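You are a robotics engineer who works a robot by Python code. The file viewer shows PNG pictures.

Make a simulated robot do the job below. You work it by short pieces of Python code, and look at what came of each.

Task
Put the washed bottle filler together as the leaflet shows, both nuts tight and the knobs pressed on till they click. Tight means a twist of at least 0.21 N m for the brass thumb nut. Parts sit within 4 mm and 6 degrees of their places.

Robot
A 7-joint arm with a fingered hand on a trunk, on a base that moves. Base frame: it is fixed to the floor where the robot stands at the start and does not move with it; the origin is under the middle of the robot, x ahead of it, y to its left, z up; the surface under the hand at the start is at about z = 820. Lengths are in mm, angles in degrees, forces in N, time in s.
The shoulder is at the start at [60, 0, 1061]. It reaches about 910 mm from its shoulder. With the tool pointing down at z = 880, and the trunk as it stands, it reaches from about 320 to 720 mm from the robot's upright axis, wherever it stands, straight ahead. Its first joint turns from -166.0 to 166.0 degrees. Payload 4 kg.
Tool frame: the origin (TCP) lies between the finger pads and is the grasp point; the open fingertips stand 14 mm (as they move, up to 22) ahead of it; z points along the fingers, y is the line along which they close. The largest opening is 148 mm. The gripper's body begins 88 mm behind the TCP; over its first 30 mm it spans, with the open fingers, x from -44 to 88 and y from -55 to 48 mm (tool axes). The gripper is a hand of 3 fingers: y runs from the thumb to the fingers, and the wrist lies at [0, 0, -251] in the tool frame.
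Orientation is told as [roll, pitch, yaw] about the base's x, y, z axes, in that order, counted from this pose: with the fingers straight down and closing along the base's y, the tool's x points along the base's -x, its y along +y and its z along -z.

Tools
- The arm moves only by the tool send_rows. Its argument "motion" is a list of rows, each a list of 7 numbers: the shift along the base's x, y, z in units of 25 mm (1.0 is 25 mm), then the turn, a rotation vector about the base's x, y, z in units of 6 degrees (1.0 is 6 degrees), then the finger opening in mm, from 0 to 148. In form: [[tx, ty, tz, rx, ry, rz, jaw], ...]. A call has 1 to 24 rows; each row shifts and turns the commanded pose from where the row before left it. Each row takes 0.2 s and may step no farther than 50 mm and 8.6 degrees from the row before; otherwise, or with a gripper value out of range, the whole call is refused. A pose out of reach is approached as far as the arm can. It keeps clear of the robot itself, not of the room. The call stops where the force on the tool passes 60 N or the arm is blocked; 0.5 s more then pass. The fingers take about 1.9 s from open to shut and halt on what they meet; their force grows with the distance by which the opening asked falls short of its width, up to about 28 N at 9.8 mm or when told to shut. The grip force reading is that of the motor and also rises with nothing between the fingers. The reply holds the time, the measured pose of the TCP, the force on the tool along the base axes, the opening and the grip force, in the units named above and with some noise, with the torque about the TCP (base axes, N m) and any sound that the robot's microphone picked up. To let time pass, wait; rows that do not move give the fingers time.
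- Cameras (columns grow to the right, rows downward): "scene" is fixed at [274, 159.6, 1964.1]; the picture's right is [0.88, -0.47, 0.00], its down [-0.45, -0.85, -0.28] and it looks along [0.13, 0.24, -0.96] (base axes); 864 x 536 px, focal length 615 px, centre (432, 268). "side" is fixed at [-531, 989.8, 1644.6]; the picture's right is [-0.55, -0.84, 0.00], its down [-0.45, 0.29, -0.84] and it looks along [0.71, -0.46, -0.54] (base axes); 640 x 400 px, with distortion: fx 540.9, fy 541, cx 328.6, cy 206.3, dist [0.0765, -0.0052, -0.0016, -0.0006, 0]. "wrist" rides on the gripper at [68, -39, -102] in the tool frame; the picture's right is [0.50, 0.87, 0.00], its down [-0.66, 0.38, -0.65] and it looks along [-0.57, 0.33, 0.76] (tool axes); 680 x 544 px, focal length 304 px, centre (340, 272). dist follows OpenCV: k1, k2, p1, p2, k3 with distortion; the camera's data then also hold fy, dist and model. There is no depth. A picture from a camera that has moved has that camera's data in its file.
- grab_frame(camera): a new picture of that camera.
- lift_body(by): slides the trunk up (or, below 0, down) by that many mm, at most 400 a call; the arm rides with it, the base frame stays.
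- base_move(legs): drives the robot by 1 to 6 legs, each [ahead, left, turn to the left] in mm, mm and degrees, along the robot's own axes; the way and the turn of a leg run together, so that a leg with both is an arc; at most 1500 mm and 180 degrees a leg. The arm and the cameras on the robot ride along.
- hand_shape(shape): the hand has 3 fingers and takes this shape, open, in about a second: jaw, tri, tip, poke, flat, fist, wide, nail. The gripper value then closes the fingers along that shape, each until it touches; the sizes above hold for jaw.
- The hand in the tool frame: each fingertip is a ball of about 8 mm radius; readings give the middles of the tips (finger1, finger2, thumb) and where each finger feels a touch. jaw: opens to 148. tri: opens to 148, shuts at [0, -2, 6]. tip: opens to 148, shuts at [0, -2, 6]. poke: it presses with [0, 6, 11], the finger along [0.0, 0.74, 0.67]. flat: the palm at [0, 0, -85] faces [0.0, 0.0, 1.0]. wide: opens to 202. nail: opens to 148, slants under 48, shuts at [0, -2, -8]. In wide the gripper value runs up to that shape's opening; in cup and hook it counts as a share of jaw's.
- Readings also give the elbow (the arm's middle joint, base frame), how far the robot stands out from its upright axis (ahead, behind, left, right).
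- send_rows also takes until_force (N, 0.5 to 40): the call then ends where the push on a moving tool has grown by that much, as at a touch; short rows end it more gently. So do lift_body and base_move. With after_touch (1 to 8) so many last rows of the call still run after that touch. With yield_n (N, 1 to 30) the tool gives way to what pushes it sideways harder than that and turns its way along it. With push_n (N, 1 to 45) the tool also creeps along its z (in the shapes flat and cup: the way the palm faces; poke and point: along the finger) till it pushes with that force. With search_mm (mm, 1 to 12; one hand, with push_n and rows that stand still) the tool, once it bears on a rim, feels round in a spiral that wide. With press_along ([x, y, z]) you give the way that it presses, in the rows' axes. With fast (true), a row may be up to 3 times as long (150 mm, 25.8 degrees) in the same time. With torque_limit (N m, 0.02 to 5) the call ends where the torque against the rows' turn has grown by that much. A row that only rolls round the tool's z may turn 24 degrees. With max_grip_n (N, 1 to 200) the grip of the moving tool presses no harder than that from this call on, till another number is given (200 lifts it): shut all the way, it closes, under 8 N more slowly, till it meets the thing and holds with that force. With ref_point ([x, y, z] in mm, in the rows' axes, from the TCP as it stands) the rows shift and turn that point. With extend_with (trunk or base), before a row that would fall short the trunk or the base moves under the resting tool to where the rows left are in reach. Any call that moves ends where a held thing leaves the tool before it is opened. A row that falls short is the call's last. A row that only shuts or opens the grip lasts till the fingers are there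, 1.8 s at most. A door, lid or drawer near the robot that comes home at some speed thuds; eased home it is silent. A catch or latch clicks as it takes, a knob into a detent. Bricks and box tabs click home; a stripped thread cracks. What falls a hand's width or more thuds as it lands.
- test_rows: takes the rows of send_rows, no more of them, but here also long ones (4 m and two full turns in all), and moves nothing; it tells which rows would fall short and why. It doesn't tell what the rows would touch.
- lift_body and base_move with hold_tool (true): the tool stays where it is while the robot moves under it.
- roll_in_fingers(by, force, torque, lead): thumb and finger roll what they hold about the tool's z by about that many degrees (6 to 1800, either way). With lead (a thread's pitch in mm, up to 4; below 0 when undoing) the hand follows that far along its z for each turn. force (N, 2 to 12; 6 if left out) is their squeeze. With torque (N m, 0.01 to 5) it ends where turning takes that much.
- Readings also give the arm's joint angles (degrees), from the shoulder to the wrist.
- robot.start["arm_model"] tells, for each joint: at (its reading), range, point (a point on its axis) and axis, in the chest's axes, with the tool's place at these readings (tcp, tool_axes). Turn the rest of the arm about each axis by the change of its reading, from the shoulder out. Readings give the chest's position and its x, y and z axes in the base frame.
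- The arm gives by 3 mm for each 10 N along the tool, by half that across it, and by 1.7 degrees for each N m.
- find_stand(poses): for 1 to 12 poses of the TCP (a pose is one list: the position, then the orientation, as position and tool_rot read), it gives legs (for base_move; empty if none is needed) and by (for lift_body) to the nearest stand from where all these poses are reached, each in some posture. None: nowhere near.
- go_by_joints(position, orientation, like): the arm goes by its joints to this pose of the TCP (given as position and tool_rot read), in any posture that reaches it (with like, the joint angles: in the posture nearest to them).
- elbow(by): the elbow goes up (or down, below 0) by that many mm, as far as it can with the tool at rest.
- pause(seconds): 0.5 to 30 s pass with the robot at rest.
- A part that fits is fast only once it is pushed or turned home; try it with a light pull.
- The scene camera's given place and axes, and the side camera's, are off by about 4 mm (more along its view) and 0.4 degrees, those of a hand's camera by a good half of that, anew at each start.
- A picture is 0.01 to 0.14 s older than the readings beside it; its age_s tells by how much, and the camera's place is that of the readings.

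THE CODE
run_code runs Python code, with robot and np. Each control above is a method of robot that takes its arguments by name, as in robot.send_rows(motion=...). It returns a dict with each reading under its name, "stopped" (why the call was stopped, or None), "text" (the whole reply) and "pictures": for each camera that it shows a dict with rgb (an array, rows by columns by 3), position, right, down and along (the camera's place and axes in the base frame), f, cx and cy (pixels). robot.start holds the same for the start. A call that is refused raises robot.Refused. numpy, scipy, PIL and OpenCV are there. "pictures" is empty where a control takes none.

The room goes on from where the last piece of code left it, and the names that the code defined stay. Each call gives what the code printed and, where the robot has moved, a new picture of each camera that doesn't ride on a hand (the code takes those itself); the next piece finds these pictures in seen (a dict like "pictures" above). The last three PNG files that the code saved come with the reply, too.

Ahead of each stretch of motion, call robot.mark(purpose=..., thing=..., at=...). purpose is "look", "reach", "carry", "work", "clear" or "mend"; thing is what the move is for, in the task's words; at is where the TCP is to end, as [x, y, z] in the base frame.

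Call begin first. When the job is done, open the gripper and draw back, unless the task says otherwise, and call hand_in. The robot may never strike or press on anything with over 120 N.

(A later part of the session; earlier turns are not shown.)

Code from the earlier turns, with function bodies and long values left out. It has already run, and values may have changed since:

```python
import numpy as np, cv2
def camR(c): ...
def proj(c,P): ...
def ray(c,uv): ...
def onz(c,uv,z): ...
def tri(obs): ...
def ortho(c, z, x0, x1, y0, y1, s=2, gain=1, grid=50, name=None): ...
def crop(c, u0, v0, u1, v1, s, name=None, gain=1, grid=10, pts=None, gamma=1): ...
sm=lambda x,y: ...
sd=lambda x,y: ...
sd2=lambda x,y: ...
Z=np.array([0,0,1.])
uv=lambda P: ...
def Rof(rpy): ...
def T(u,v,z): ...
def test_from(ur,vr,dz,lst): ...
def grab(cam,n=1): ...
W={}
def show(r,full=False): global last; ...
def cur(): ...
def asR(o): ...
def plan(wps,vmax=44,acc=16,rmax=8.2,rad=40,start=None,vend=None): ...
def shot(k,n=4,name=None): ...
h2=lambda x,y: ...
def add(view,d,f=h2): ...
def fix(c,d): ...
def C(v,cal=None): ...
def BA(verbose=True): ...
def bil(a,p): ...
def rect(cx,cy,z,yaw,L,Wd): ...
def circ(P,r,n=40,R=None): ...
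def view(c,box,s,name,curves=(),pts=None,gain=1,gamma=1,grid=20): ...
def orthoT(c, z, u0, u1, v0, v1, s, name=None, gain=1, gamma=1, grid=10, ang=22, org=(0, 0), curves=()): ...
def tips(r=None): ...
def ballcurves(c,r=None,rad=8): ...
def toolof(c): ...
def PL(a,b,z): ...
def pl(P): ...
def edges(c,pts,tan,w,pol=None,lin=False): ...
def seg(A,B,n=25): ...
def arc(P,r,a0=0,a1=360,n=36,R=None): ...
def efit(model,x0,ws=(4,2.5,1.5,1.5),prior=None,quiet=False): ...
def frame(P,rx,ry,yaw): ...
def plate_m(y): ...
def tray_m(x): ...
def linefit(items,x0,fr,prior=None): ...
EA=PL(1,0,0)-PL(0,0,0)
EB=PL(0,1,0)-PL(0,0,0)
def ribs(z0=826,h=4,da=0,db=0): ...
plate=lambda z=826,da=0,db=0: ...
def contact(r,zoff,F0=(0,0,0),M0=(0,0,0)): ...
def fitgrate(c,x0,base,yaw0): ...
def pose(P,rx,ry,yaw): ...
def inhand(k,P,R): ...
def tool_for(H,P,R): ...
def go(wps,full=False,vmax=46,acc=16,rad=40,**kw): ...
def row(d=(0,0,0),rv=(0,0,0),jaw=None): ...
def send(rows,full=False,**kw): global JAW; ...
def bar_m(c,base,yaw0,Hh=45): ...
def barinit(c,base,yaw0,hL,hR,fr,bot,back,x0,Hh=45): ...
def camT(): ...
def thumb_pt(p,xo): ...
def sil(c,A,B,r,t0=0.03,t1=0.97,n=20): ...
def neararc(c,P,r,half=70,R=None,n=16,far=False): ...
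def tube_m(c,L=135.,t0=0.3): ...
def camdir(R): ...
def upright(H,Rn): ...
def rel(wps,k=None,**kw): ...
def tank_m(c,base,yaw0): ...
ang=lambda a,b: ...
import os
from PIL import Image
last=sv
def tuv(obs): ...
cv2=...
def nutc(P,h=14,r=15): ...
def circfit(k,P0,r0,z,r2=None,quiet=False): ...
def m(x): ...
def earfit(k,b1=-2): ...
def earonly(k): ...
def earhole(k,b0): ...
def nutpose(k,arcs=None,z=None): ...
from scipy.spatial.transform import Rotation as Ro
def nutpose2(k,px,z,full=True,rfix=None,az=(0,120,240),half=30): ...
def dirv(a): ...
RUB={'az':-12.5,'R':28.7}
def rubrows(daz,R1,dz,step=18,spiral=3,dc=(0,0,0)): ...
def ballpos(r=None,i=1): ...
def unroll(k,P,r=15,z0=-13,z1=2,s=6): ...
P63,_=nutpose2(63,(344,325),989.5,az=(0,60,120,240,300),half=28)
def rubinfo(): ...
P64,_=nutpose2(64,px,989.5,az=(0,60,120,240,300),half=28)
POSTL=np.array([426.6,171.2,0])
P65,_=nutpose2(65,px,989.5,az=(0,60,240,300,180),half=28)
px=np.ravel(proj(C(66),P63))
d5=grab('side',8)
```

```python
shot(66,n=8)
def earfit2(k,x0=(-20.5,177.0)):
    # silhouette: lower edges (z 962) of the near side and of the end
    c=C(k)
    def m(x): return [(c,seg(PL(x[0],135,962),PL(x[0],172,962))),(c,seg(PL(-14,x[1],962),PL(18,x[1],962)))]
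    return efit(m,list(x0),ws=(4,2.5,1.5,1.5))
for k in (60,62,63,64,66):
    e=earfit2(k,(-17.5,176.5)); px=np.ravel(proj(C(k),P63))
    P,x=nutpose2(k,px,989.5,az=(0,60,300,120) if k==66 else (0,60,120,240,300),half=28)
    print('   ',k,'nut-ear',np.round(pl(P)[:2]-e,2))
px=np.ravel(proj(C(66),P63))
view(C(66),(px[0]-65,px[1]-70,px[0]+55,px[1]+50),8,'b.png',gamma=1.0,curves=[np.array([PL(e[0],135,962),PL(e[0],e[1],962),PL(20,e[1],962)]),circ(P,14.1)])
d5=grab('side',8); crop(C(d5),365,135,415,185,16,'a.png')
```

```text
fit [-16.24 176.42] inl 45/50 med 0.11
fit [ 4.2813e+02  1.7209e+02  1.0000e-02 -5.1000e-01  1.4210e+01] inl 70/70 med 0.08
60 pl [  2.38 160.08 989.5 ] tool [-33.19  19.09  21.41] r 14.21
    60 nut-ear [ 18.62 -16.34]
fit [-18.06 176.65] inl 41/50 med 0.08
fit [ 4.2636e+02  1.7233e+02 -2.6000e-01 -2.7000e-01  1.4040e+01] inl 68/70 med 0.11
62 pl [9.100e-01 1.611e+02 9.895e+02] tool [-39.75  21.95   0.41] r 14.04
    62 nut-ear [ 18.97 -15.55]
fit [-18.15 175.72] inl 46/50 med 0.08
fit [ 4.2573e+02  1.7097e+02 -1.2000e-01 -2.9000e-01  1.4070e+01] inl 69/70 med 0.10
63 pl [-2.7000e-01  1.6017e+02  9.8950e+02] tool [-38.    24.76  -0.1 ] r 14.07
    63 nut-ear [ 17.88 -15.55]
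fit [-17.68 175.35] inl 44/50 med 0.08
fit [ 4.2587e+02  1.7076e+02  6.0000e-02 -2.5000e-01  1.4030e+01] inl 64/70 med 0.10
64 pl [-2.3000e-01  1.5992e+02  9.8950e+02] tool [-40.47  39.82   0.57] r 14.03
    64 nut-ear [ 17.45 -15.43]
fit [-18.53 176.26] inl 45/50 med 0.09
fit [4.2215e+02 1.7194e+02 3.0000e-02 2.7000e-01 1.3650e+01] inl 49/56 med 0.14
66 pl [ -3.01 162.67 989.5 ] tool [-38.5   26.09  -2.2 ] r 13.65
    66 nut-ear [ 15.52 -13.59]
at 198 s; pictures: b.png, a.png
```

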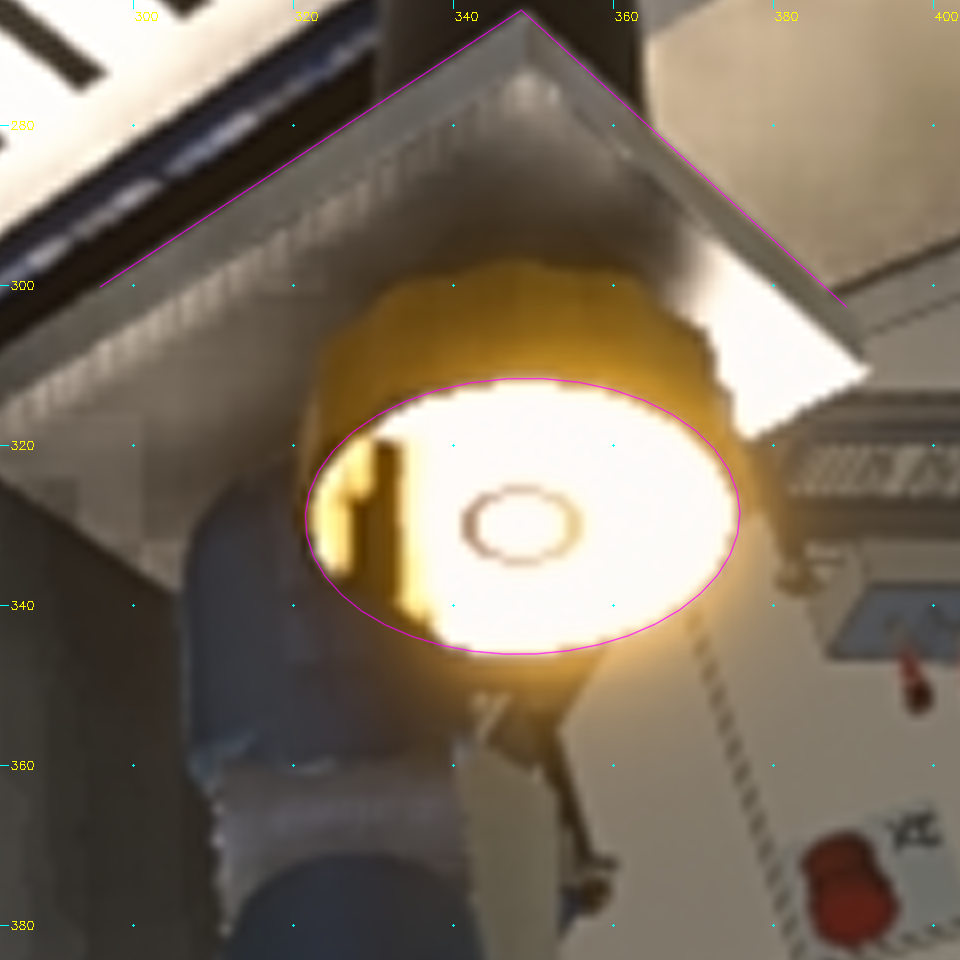

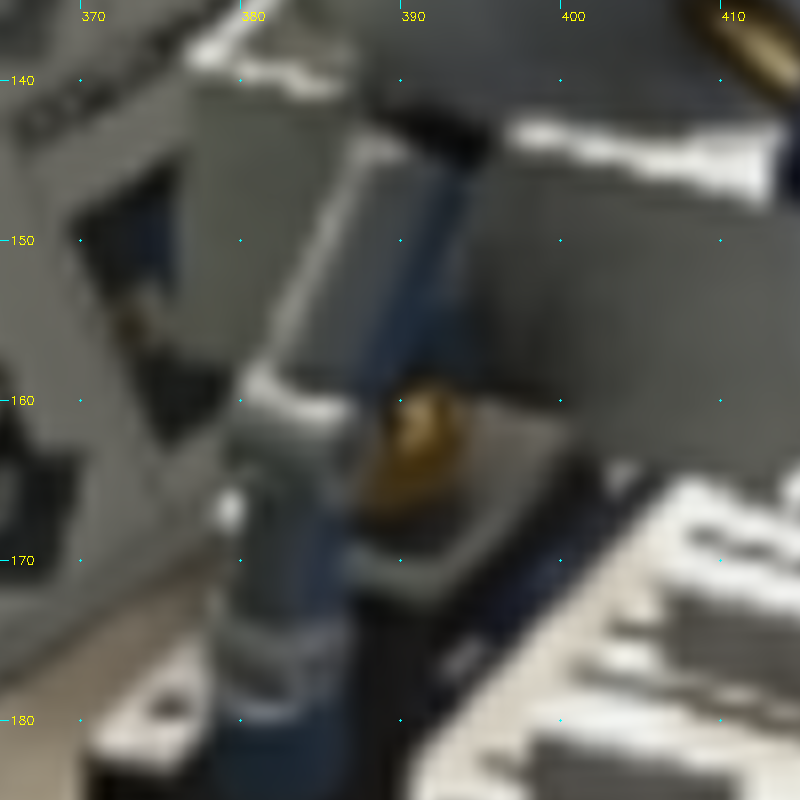

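```python
send(rubrows(720,11.8,-1.3,step=30,spiral=2)); rubinfo()
send(rubrows(720,11.8,-1.2,step=30,spiral=2)); rubinfo()
grab('wrist',2)
shot(67,n=8)
def nutz(k,zg,ref=np.array([18.4,-15.5]),az=(0,60,300,120)):
    e=earfit2(k,(-18,176)); c=C(k)
    Pa=PL(e[0]+ref[0],e[1]+ref[1],zg); px=np.ravel(proj(c,Pa))
    P,x=nutpose2(k,px,zg,az=az,half=28)
    rr=P-np.array(c['position']); rr=rr/-rr[2]     # per mm down
    t=((Pa-P)[:2]@rr[:2])/(rr[:2]@rr[:2]); print('nut top z',round(zg-t,1)); return zg-t,px,P
z,px,P=nutz(67,982.5)
view(C(67),(px[0]-65,px[1]-60,px[0]+55,px[1]+50),8,'b.png',gamma=1.0,curves=[circ(P,14.1)])
d5=grab('side',8); crop(C(d5),365,135,415,185,16,'a.png')
```

```text
t 203.7 stop None pos [373.4, 183.7, 985.5] uv [415.   30.4 985.5] rot [0.2, 0.1, -43.1] F [1.9, 0.5, 0.3] M [0.0, -0.01, 0.04] w 122.1 g 0.1
    {'touch': [None, [-57.8, 40.2, 2.6], None], "joints allow a turn about the tool's z of": [280.0, -130.0]}
ball R 21.2 az 3 z 982.7 cmd {'az': -2172.5, 'R': 11.8} Fn 1.9 Ft -0.4
t 209.3 stop None pos [371.4, 178.9, 987.2] uv [411.4  26.7 987.2] rot [0.5, -1.1, -45.2] F [-11.3, -14.5, 13.9] M [-0.43, -0.71, -1.03] w 107.0 g 0.1
    {'touch': [None, [-51.0, 21.9, 9.0], None], "joints allow a turn about the tool's z of": [280.0, -130.0]}
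ball R 17.6 az -119 z 983.0 cmd {'az': -2892.5, 'R': 11.8} Fn 18.1 Ft 3.0
fit [-21.71 178.65] inl 41/50 med 0.22
fit [432.86 171.87  26.24 -22.31  20.52] inl 17/56 med 0.45
67 pl [  6.5  157.73 982.5 ] tool [-50.5   32.42   0.47] r 20.52
nut top z 990.5
at 210 s; pictures: scene, side, b.png, a.png
```

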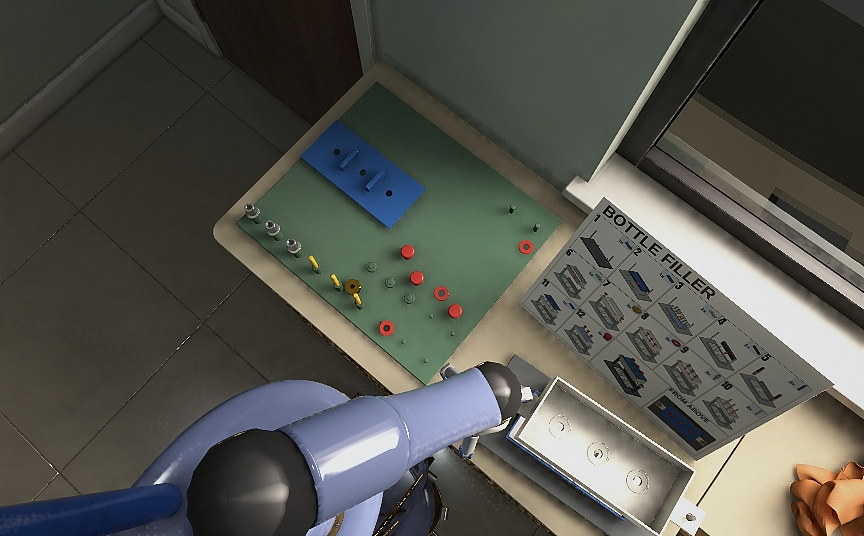

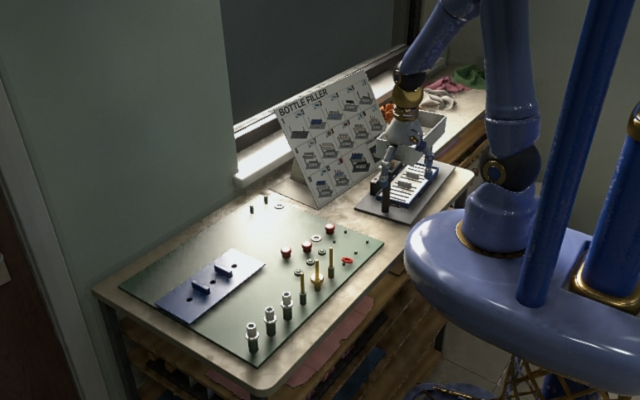

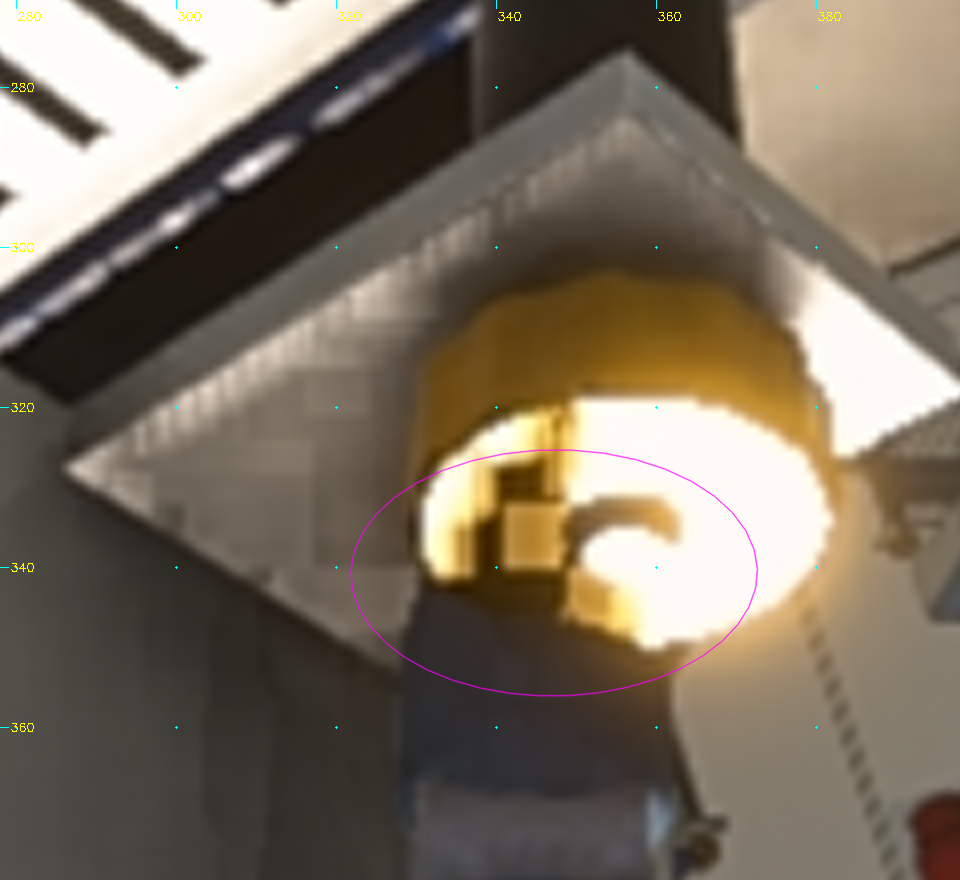

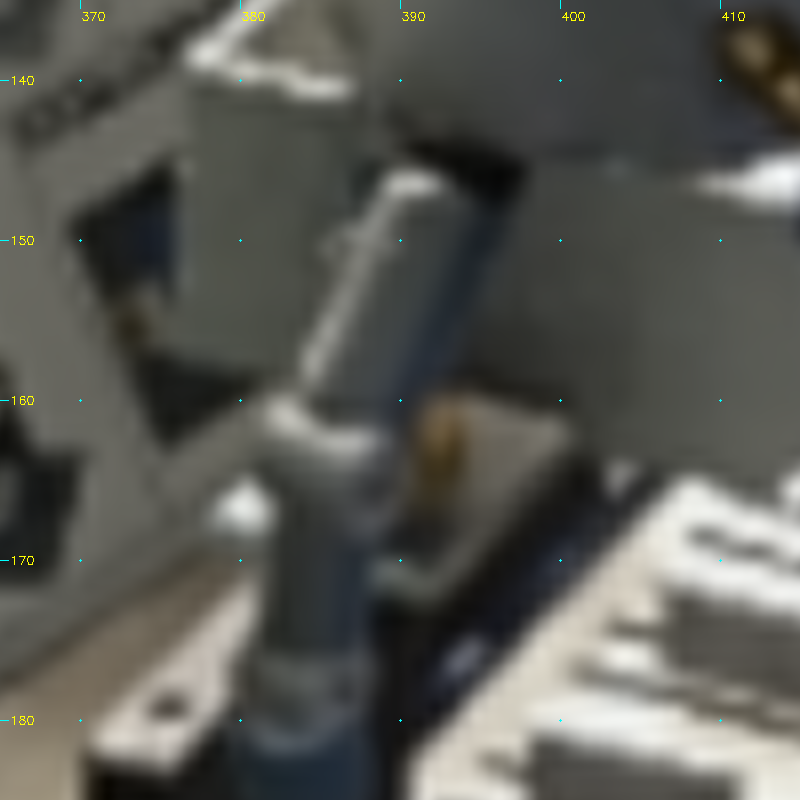

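```python
r=robot.pause(seconds=0.5); show(r,True); rubinfo()
shot(68,n=8)
c=C(68)
def nutz2(k,px,zg=984,az=(0,60,300,120)):
    e=earfit2(k,(-18,176)); c=C(k); ref=np.array([18.4,-15.5])
    Pa=PL(e[0]+ref[0],e[1]+ref[1],zg)
    P,x=nutpose2(k,px,zg,az=az,half=28)
    rr=P-np.array(c['position']); rr=rr/-rr[2]
    t=((Pa-P)[:2]@rr[:2])/(rr[:2]@rr[:2]); print('nut top z',round(zg-t,1)); return zg-t,P,e
crop(c,280,265,400,375,8,'b.png')
```

```text
t: 210.9
position: [375.1, 185.3, 984.4]
tool_rot: [0.2, -0.2, -42.9]
ft_force: [2.9, 2.7, 2.2]
mean force: [1.1, 0.85, 0.98]
torque: [-0.02, -0.12, 0.23]
grip_width: 122.8
grasp_force: 0.0
shape: tip
fingertips: [[56.7, 32.8, 5.8], [-60.3, 42.4, 3.6], [0.0, -66.5, 5.8]]
touch: [-, [-58.0, 39.0, 7.4], -]
joint angles: [12.9, 10.4, -10.0, 133.0, 3.2, 36.6, -50.6]
elbow: [151.7, 192.2, 1470.3]
trunk travel left (down, up): [-582.0, 8.0]
robot x, y, heading: [1.9, 164.9, 21.7]
stands out: [436.0, 334.0, 341.0, 327.0]
chest position: [0.6, 164.7, 1147.5]
chest axes: [[0.9279, 0.3727, -0.0004], [-0.3727, 0.9279, -0.0003], [0.0002, 0.0004, 1.0]]
ball R 21.9 az 11 z 981.2 cmd {'az': -2892.5, 'R': 11.8} Fn 1.2 Ft -0.6
at 211 s; pictures: scene, side, b.png
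```

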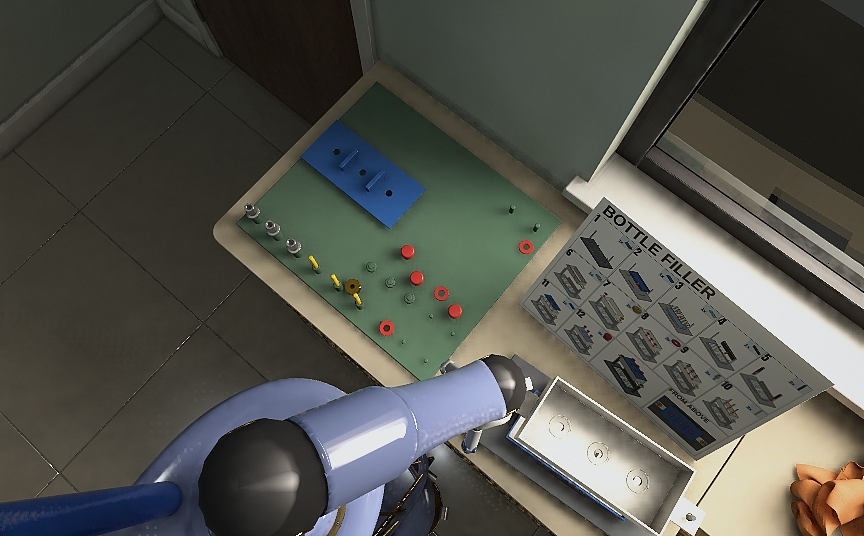

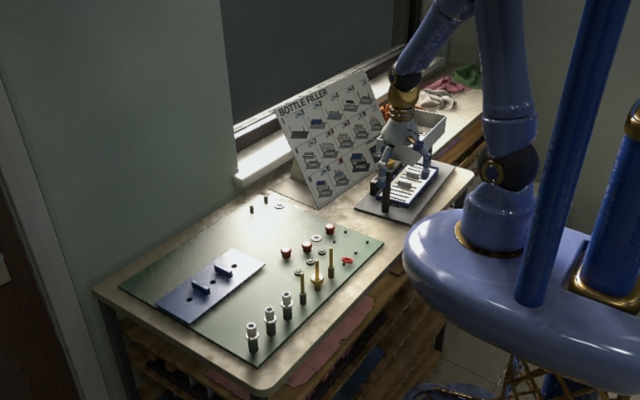

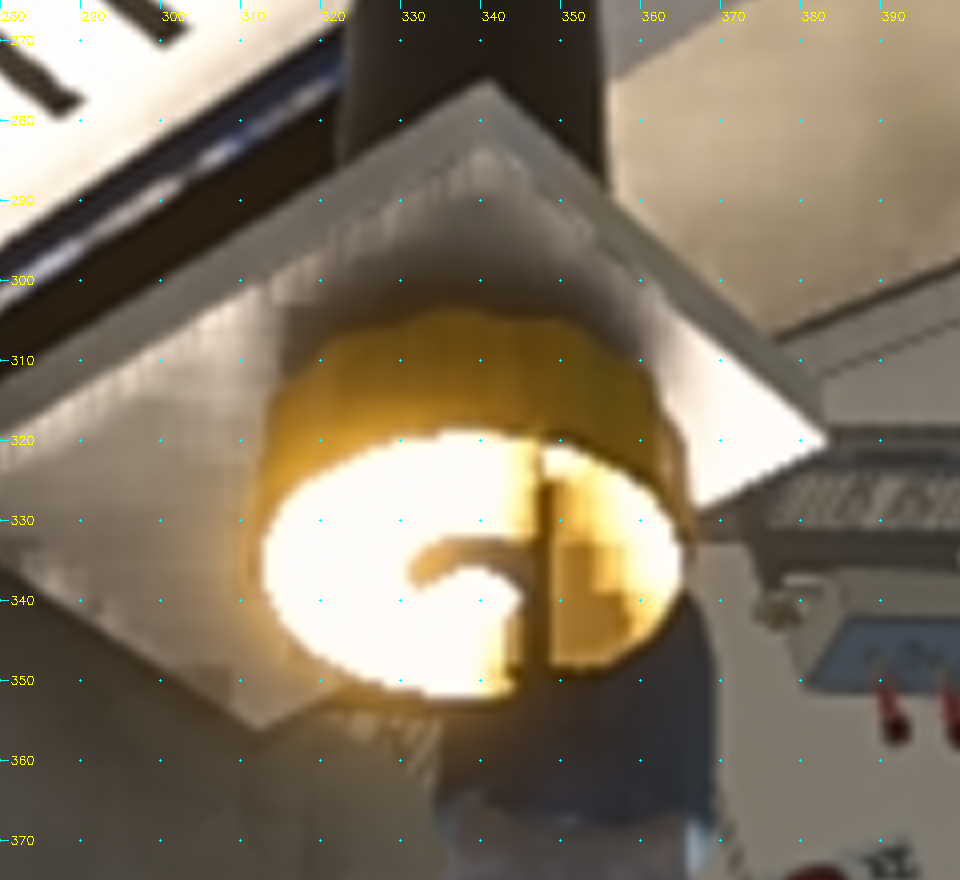

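```python
z,P,e=nutz2(68,(339,335.5),985,az=(0,60,300,120,240))
z2,P2,e2=nutz2(67,(356.5,334.5),985,az=(0,60,300))
print(e,e2)
c=C(68); Pa=PL(e[0]+18.4,e[1]-15.5,z)
view(c,(280,265,400,375),8,'b.png',curves=[circ(Pa,14.1),circ(Pa-10*Z,15),circ(np.r_[Pa[:2],967],15),circ(np.r_[Pa[:2],988],3),np.array([PL(e[0],120,967),PL(e[0],e[1],967),PL(e[0]+38,e[1],967),PL(e[0]+38,130,967)])])
d5=grab('side',8); s5=grab('scene',8); crop(C(d5),365,135,415,185,16,'a.png')
```

```text
fit [-17.94 176.07] inl 48/50 med 0.08
fit [ 4.2565e+02  1.7106e+02 -2.7000e-01 -5.8000e-01  1.4010e+01] inl 68/70 med 0.11
68 pl [-3.0000e-01  1.6029e+02  9.8500e+02] tool [-46.78  25.02  -1.39] r 14.01
nut top z 984.7
fit [-21.71 178.65] inl 41/50 med 0.22
fit [424.55 178.65   0.79   2.41  13.35] inl 41/42 med 0.12
67 pl [  2.17 167.55 985.  ] tool [-39.83  31.49  -2.1 ] r 13.35
nut top z 986.2
[-17.94282577 176.06720285] [-21.71446191 178.64820303]
at 211 s; pictures: b.png, a.png
```

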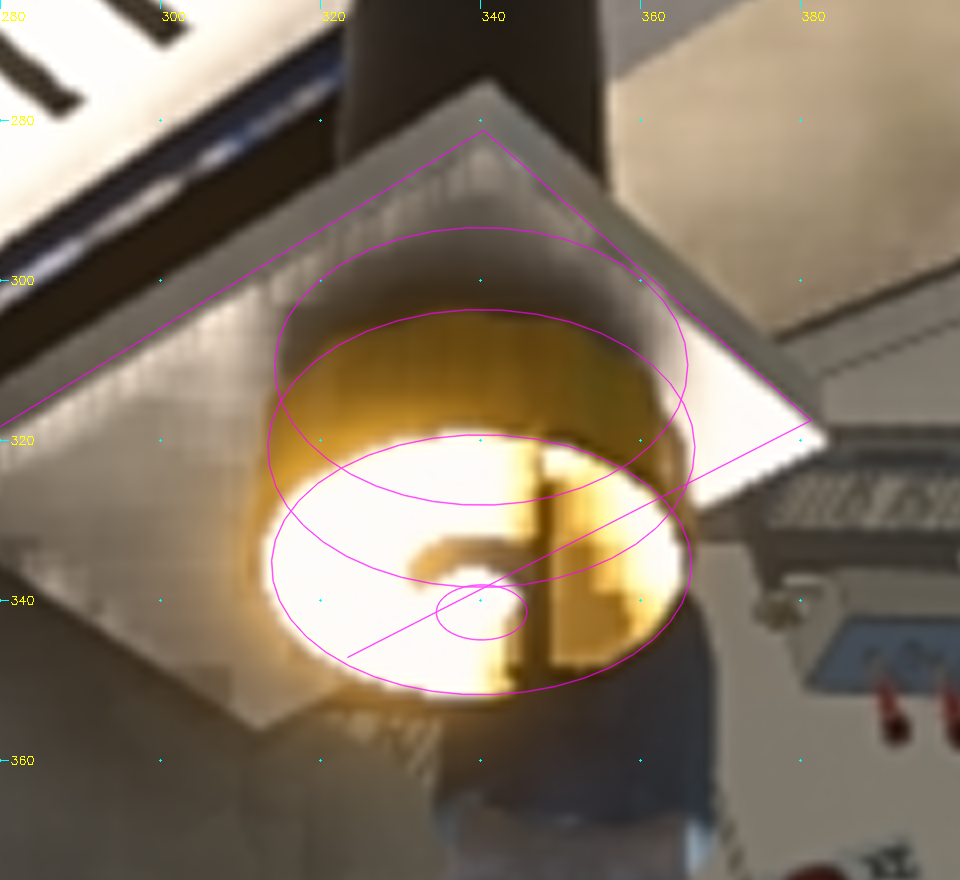

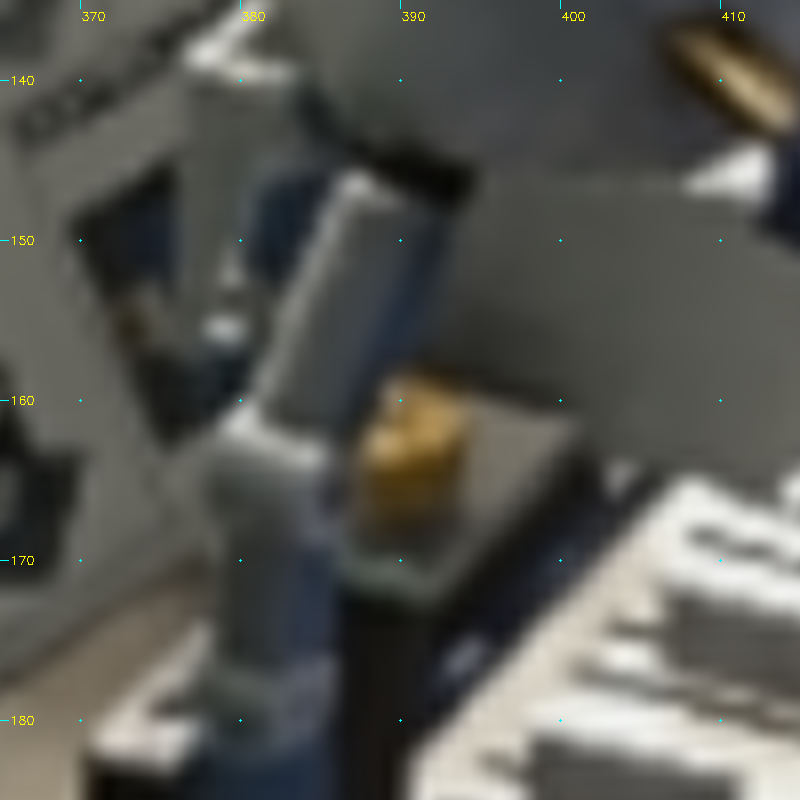

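```python
RELS=[-22,-45,-70,-100,-140,-180,-220,-255,-285,-312,-337,-360]
RADS=[12.5,12.5,13.5,19,26,27,26,21,14.5,12.5,12.5,12.5]
def rub2(n,dz,az0):
    prev=RUB['R']*dirv(RUB['az']); rows=[]
    for j in range(n):
        for a,R_ in zip(RELS,RADS):
            q=R_*dirv(az0+a); rows.append(row(q-prev+Z*dz/(12*n))); prev=q
    RUB['az']=az0; RUB['R']=RADS[-1]
    return rows
send(rub2(2,0,-12.5)); rubinfo()
grab('wrist',3); shot(69,n=8)
c=C(69); px=np.ravel(proj(c,PL(0,160.3,983.5)))
z,P,e=nutz2(69,px,983.5,az=(0,60,300,120,240))
view(c,(280,265,400,375),8,'b.png',curves=[circ(P,14.1)])
```

```text
t 216.3 stop None pos [375.5, 184.3, 984.0] uv [417.2  30.2 984. ] rot [0.2, -0.1, -42.9] F [0.4, -0.9, 3.1] M [-0.1, -0.33, -0.08] w 122.2 g 0.1
    {'touch': [None, [-75.9, 32.9, 11.0], None], "joints allow a turn about the tool's z of": [280.0, -130.0]}
ball R 26.5 az -39 z 980.9 cmd {'az': -12.5, 'R': 12.5} Fn 0.9 Ft 0.4
fit [-18.86 173.48] inl 43/50 med 0.08
fit [ 4.2826e+02  1.6811e+02 -1.9000e-01 -2.4000e-01  1.4410e+01] inl 70/70 med 0.12
69 pl [6.9000e-01 1.5648e+02 9.8350e+02] tool [-47.59  25.73   0.93] r 14.41
nut top z 984.9
at 216 s; pictures: scene, side, b.png
```

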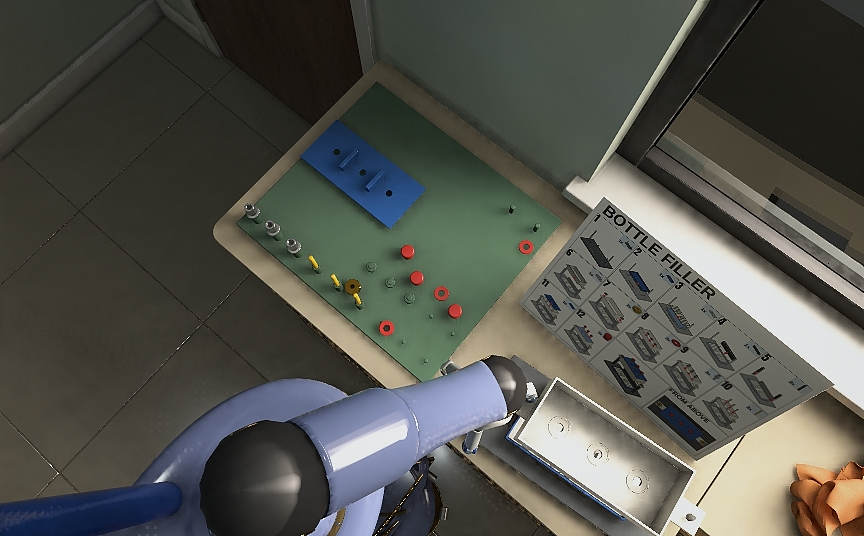

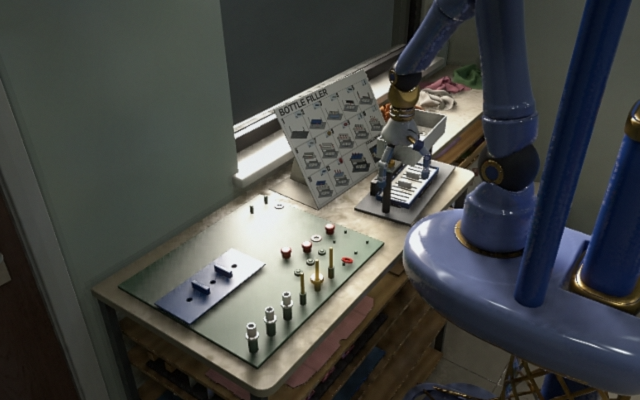

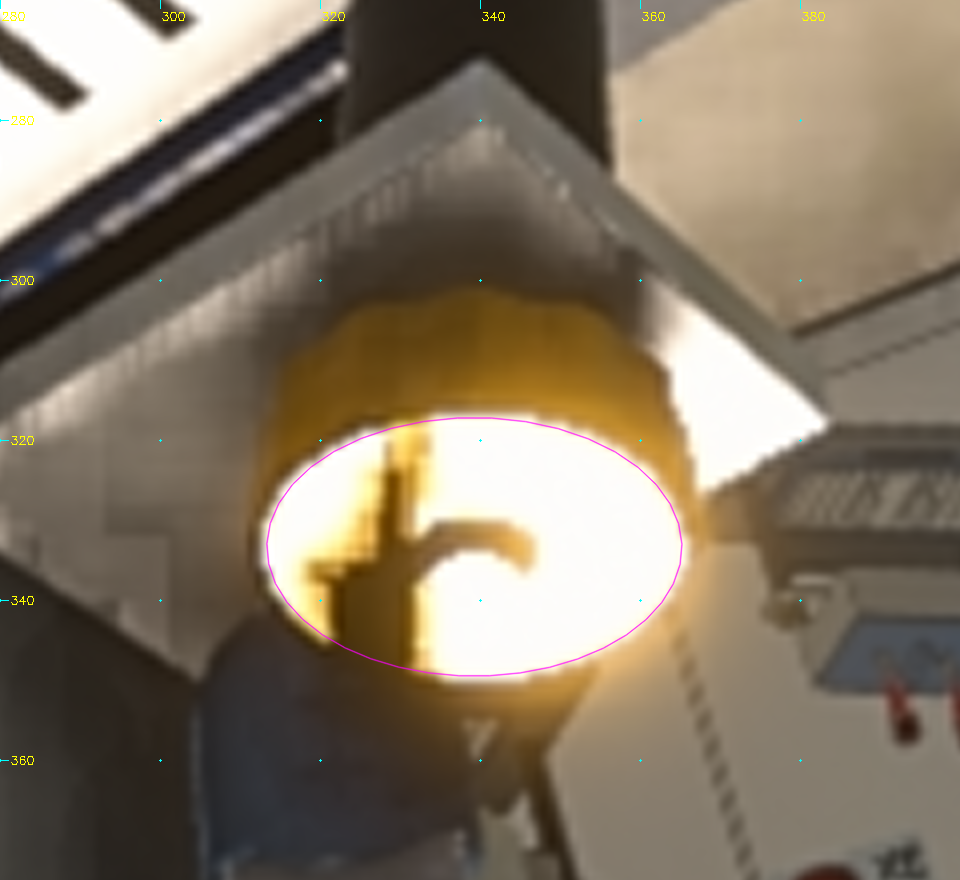

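```python
rows=rub2(2,0,-12.5)
rows[0][2]+=3/25; rows[1][2]+=1.5/25
send(rows); rubinfo(); print(last['fingertips'])
grab('wrist',3); shot(70,n=8)
c=C(70); px=np.ravel(proj(c,PL(0,160.3,983.5)))
z,P,e=nutz2(70,px,983.5,az=(0,60,300,120,240))
view(c,(280,265,400,375),8,'b.png',curves=[circ(P,14.1)])
```

```text
t 221.7 stop None pos [374.2, 182.8, 987.9] uv [415.4  29.3 987.9] rot [0.0, 0.1, -43.0] F [0.5, 0.0, -0.5] M [-0.01, -0.04, 0.0] w 119.7 g 0.0
    {"joints allow a turn about the tool's z of": [280.0, -130.0]}
ball R 24.5 az -27 z 984.1 cmd {'az': -12.5, 'R': 12.5} Fn 0.4 Ft -0.2
[[56.7, 32.8, 5.8], [-69.8, 34.0, 3.7], [0.0, -66.5, 5.8]]
fit [-19.84 176.12] inl 46/50 med 0.06
fit [ 4.2582e+02  1.7009e+02 -1.1000e-01 -3.1000e-01  1.4200e+01] inl 70/70 med 0.12
70 pl [-5.9000e-01  1.5935e+02  9.8350e+02] tool [-46.11  26.35   4.71] r 14.2
nut top z 984.7
at 222 s; pictures: scene, side, b.png
```

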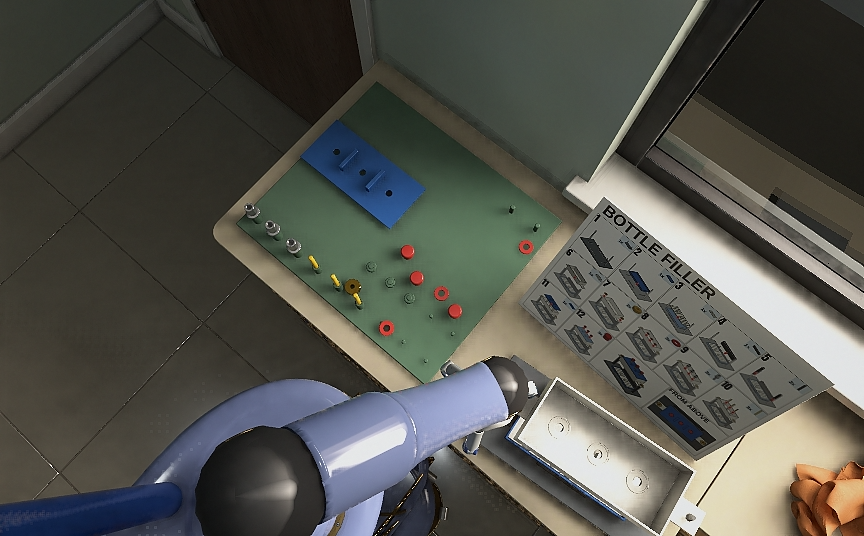

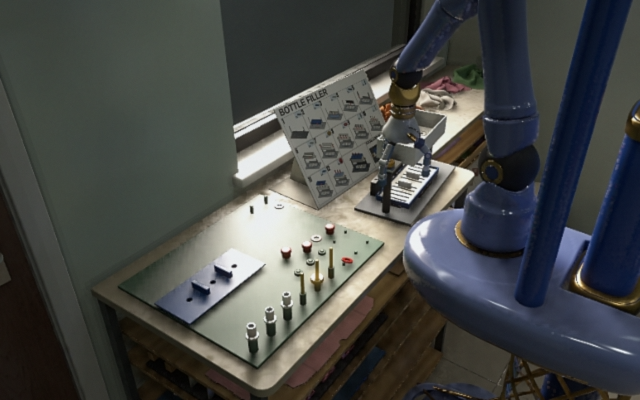

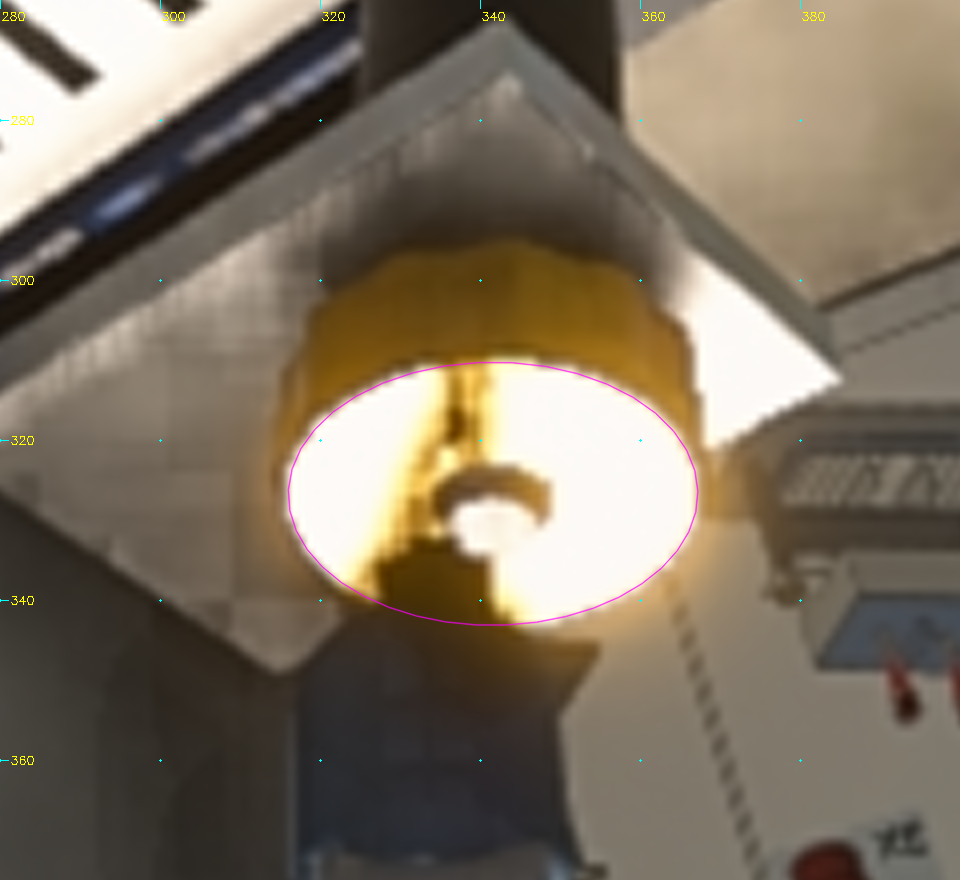

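```python
ims=[]
cands=[]
for k in W:
    ck=C(k); cp=np.array(ck['position'])
    for nm,P in [('n2a',T(468.8,276.6,838.5)),('n1',T(510,321.5,839)),('n2b',T(443.4,343.5,839.5))]:
        if (nm=='n2a' and k>42) or (nm=='n1' and k>46) or (nm=='n2b' and k<45): continue
        p=np.ravel(proj(ck,P)); v=P-cp
        if 10<p[0]<670 and 10<p[1]<470 and v@np.array(ck['along'])>0:
            el=np.degrees(np.arctan2(-v[2],np.hypot(v[0],v[1]))); cands.append((el,k,nm,P,p,np.linalg.norm(v)))
cands.sort(key=lambda t:t[0])
for el,k,nm,P,p,dist in cands[:12]:
    ck=C(k); h=304*24/dist*1.3
    im=view(ck,(p[0]-h,p[1]-h*1.2,p[0]+h,p[1]+h*0.8),200/h,'c.png',curves=[circ(np.r_[P[:2],824.5],15)],gamma=0.7,grid=1000)
    im=np.array(Image.open('c.png').convert('RGB').resize((400,400))); cv2.putText(im,'%d %s el %.0f'%(k,nm,el),(5,20),0,0.7,(255,255,255),2); ims.append(im)
while len(ims)%4: ims.append(np.zeros((400,400,3),'uint8'))
Image.fromarray(np.vstack([np.hstack(ims[i:i+4]) for i in range(0,len(ims),4)])).save('a.png')
os.remove('c.png')
```

```text
at 222 s; pictures: a.png
```

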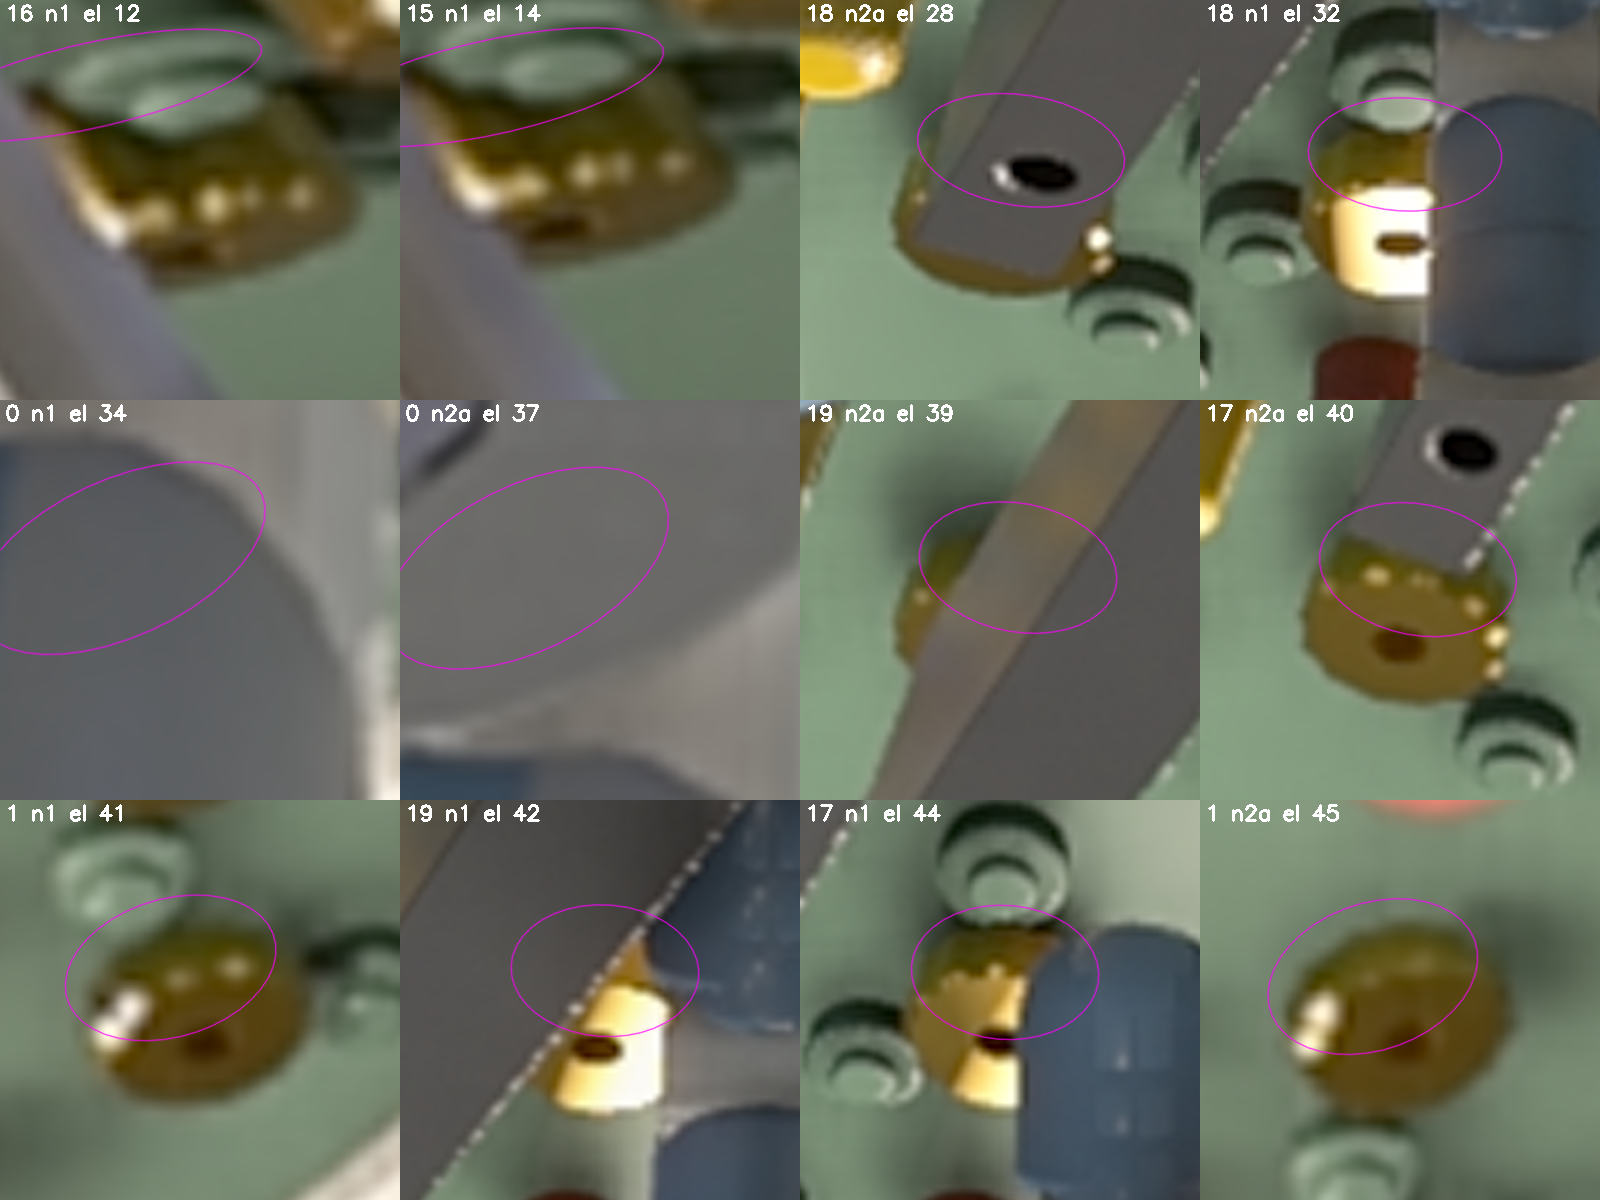

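```python
def fingerpts(op):
    rt=8+op/2
    rd=np.interp(op,[0,10,20,32,50,116],[22,25.5,29,32.5,41,68]); rp=np.interp(op,[0,10,20,32,50,116],[43,46.6,50,53,58,74])
    P=[(rt,6,8),(rd,-12,10),(rp,-40,12.5),(32,-90,13)]
    out=[]
    for a in (30,150,270):
        d=dirv(a)
        for (r0,z0,q0),(r1,z1,q1) in zip(P[:-1],P[1:]):
            for t in np.linspace(0,1,15): out.append([*((r0+(r1-r0)*t)*d[:2]),z0+(z1-z0)*t,q0+(q1-q0)*t])
    return np.array(out)
TANK=dict(a=0.8,b=-1.5,ha=54.5,hb=119.5,rim=1021.5,floor=971.5)
def tankclear(p,R,op):
    F=fingerpts(op); Q=F[:,:3]@R.T+p; q=np.array([pl(x) for x in Q])
    da=np.abs(q[:,0]-TANK['a'])-TANK['ha']; db=np.abs(q[:,1]-TANK['b'])-TANK['hb']
    out=np.hypot(np.maximum(da,0),np.maximum(db,0)); ins=np.maximum(-np.maximum(da,db)-2.5,0)
    h=np.where(np.maximum(da,db)>0,out,ins); dz=np.maximum(Q[:,2]-TANK['rim'],0)
    return (np.hypot(h,dz)-F[:,3]).min()
def pinchpose(post,zc,yaw0,side,alpha,psi):
    R=Ro.from_rotvec(Z*np.radians(psi)).as_matrix()@Ro.from_rotvec(-side*EA*np.radians(alpha)).as_matrix()@Rof([0,0,yaw0])
    return np.r_[post[:2],zc]-R@np.array([0,0,5.0]),R
for al in (0,10,14,17):
    print(al,[(ps,round(tankclear(*pinchpose(POSTL,983.7,-33,1,al,ps),op),1)) for ps,op in ((0,37),(15,37),(20,37),(25,37),(-20,27),(-25,27),(-30,27))])
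print(tankclear(np.array([426,170.8,1004.5]),Rof([0,0,-73]),35))
```

```text
0 [(0, np.float64(3.9)), (15, np.float64(-5.8)), (20, np.float64(-8.2)), (25, np.float64(-10.5)), (-20, np.float64(-6.5)), (-25, np.float64(-8.5)), (-30, np.float64(-10.4))]
10 [(0, np.float64(12.6)), (15, np.float64(2.3)), (20, np.float64(-0.6)), (25, np.float64(-3.1)), (-20, np.float64(1.3)), (-25, np.float64(-1.2)), (-30, np.float64(-3.4))]
14 [(0, np.float64(15.8)), (15, np.float64(5.5)), (20, np.float64(2.5)), (25, np.float64(-0.3)), (-20, np.float64(4.3)), (-25, np.float64(1.7)), (-30, np.float64(-0.6))]
17 [(0, np.float64(18.0)), (15, np.float64(7.7)), (20, np.float64(4.7)), (25, np.float64(1.8)), (-20, np.float64(6.6)), (-25, np.float64(3.9)), (-30, np.float64(1.4))]
-5.155292999773482
at 222 s; pictures: none, as the robot has not moved
```

```python
pS,RS=pinchpose(POSTL,983.7,-33,1,14,19)
robot.mark(purpose='reach',thing='brass thumb nut',at=[float(v) for v in pS])
p0=np.array(last['position'])
pm,Rm=pinchpose(POSTL,1004,-33,1,12,12); pm=pm+EB*22-EA*8
send([row((0,0,8)),row((0,0,10)),row((0,0,5),jaw=100)])
go([(pm,Rm,38)],vmax=8,acc=4)
send([row(jaw=38)])
print(last['fingertips'])
go([(pS+Z*14+EB*3,RS,38),(pS,RS,38)],vmax=9,acc=4,rad=8,full=True)
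shot(71,n=8,name='a.png')
```

```text
t 222.8 stop None pos [374.3, 183.8, 1010.6] uv [ 415.9   30.2 1010.6] rot [0.0, 0.0, -43.2] F [-0.2, -0.2, -0.2] M [-0.01, -0.03, 0.01] w 113.9 g 0.2
    {"joints allow a turn about the tool's z of": [230.0, -120.0]}
t 225.1 stop None pos [408.7, 187.4, 1007.5] uv [ 449.1   20.7 1007.5] rot [-6.2, -10.5, -20.3] F [0.4, -0.1, 0.3] M [0.02, 0.02, 0.01] w 38.2 g 0.0
    {"joints allow a turn about the tool's z of": [300.0, -130.0]}
t 225.4 stop None pos [408.6, 187.3, 1007.5] uv [ 449.    20.6 1007.5] rot [-6.1, -10.5, -20.5] F [-0.3, -0.9, -0.2] M [0.01, 0.02, -0.01] w 39.1 g 0.1
    {'mean force': [-0.09, 0.13, -0.55], "joints allow a turn about the tool's z of": [300.0, -130.0]}
[[22.0, 13.2, 5.5], [-21.8, 12.3, 4.6], [-0.2, -25.7, 5.0]]
t: 226.9
position: [427.1, 172.2, 989.8]
tool_rot: [-6.9, -11.8, -13.3]
ft_force: [0.1, -0.3, 0.8]
torque: [-0.03, 0.02, 0.01]
grip_width: 39.3
grasp_force: 0.1
shape: tip
fingertips: [[23.8, 14.1, 5.4], [-23.4, 13.1, 4.9], [0.7, -26.3, 5.9]]
joint angles: [11.2, 11.8, -6.6, 131.2, -18.3, 29.1, -56.3]
elbow: [159.9, 203.3, 1472.5]
joints allow a turn about the tool's z of: [300.0, -160.0]
trunk travel left (down, up): [-582.0, 8.0]
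robot x, y, heading: [1.7, 164.7, 21.7]
stands out: [462.0, 334.0, 341.0, 327.0]
chest position: [-0.8, 163.1, 1147.6]
chest axes: [[0.9281, 0.3723, -0.0001], [-0.3723, 0.9281, 0.0], [0.0001, 0.0, 1.0]]
at 227 s; pictures: scene, side, a.png
```

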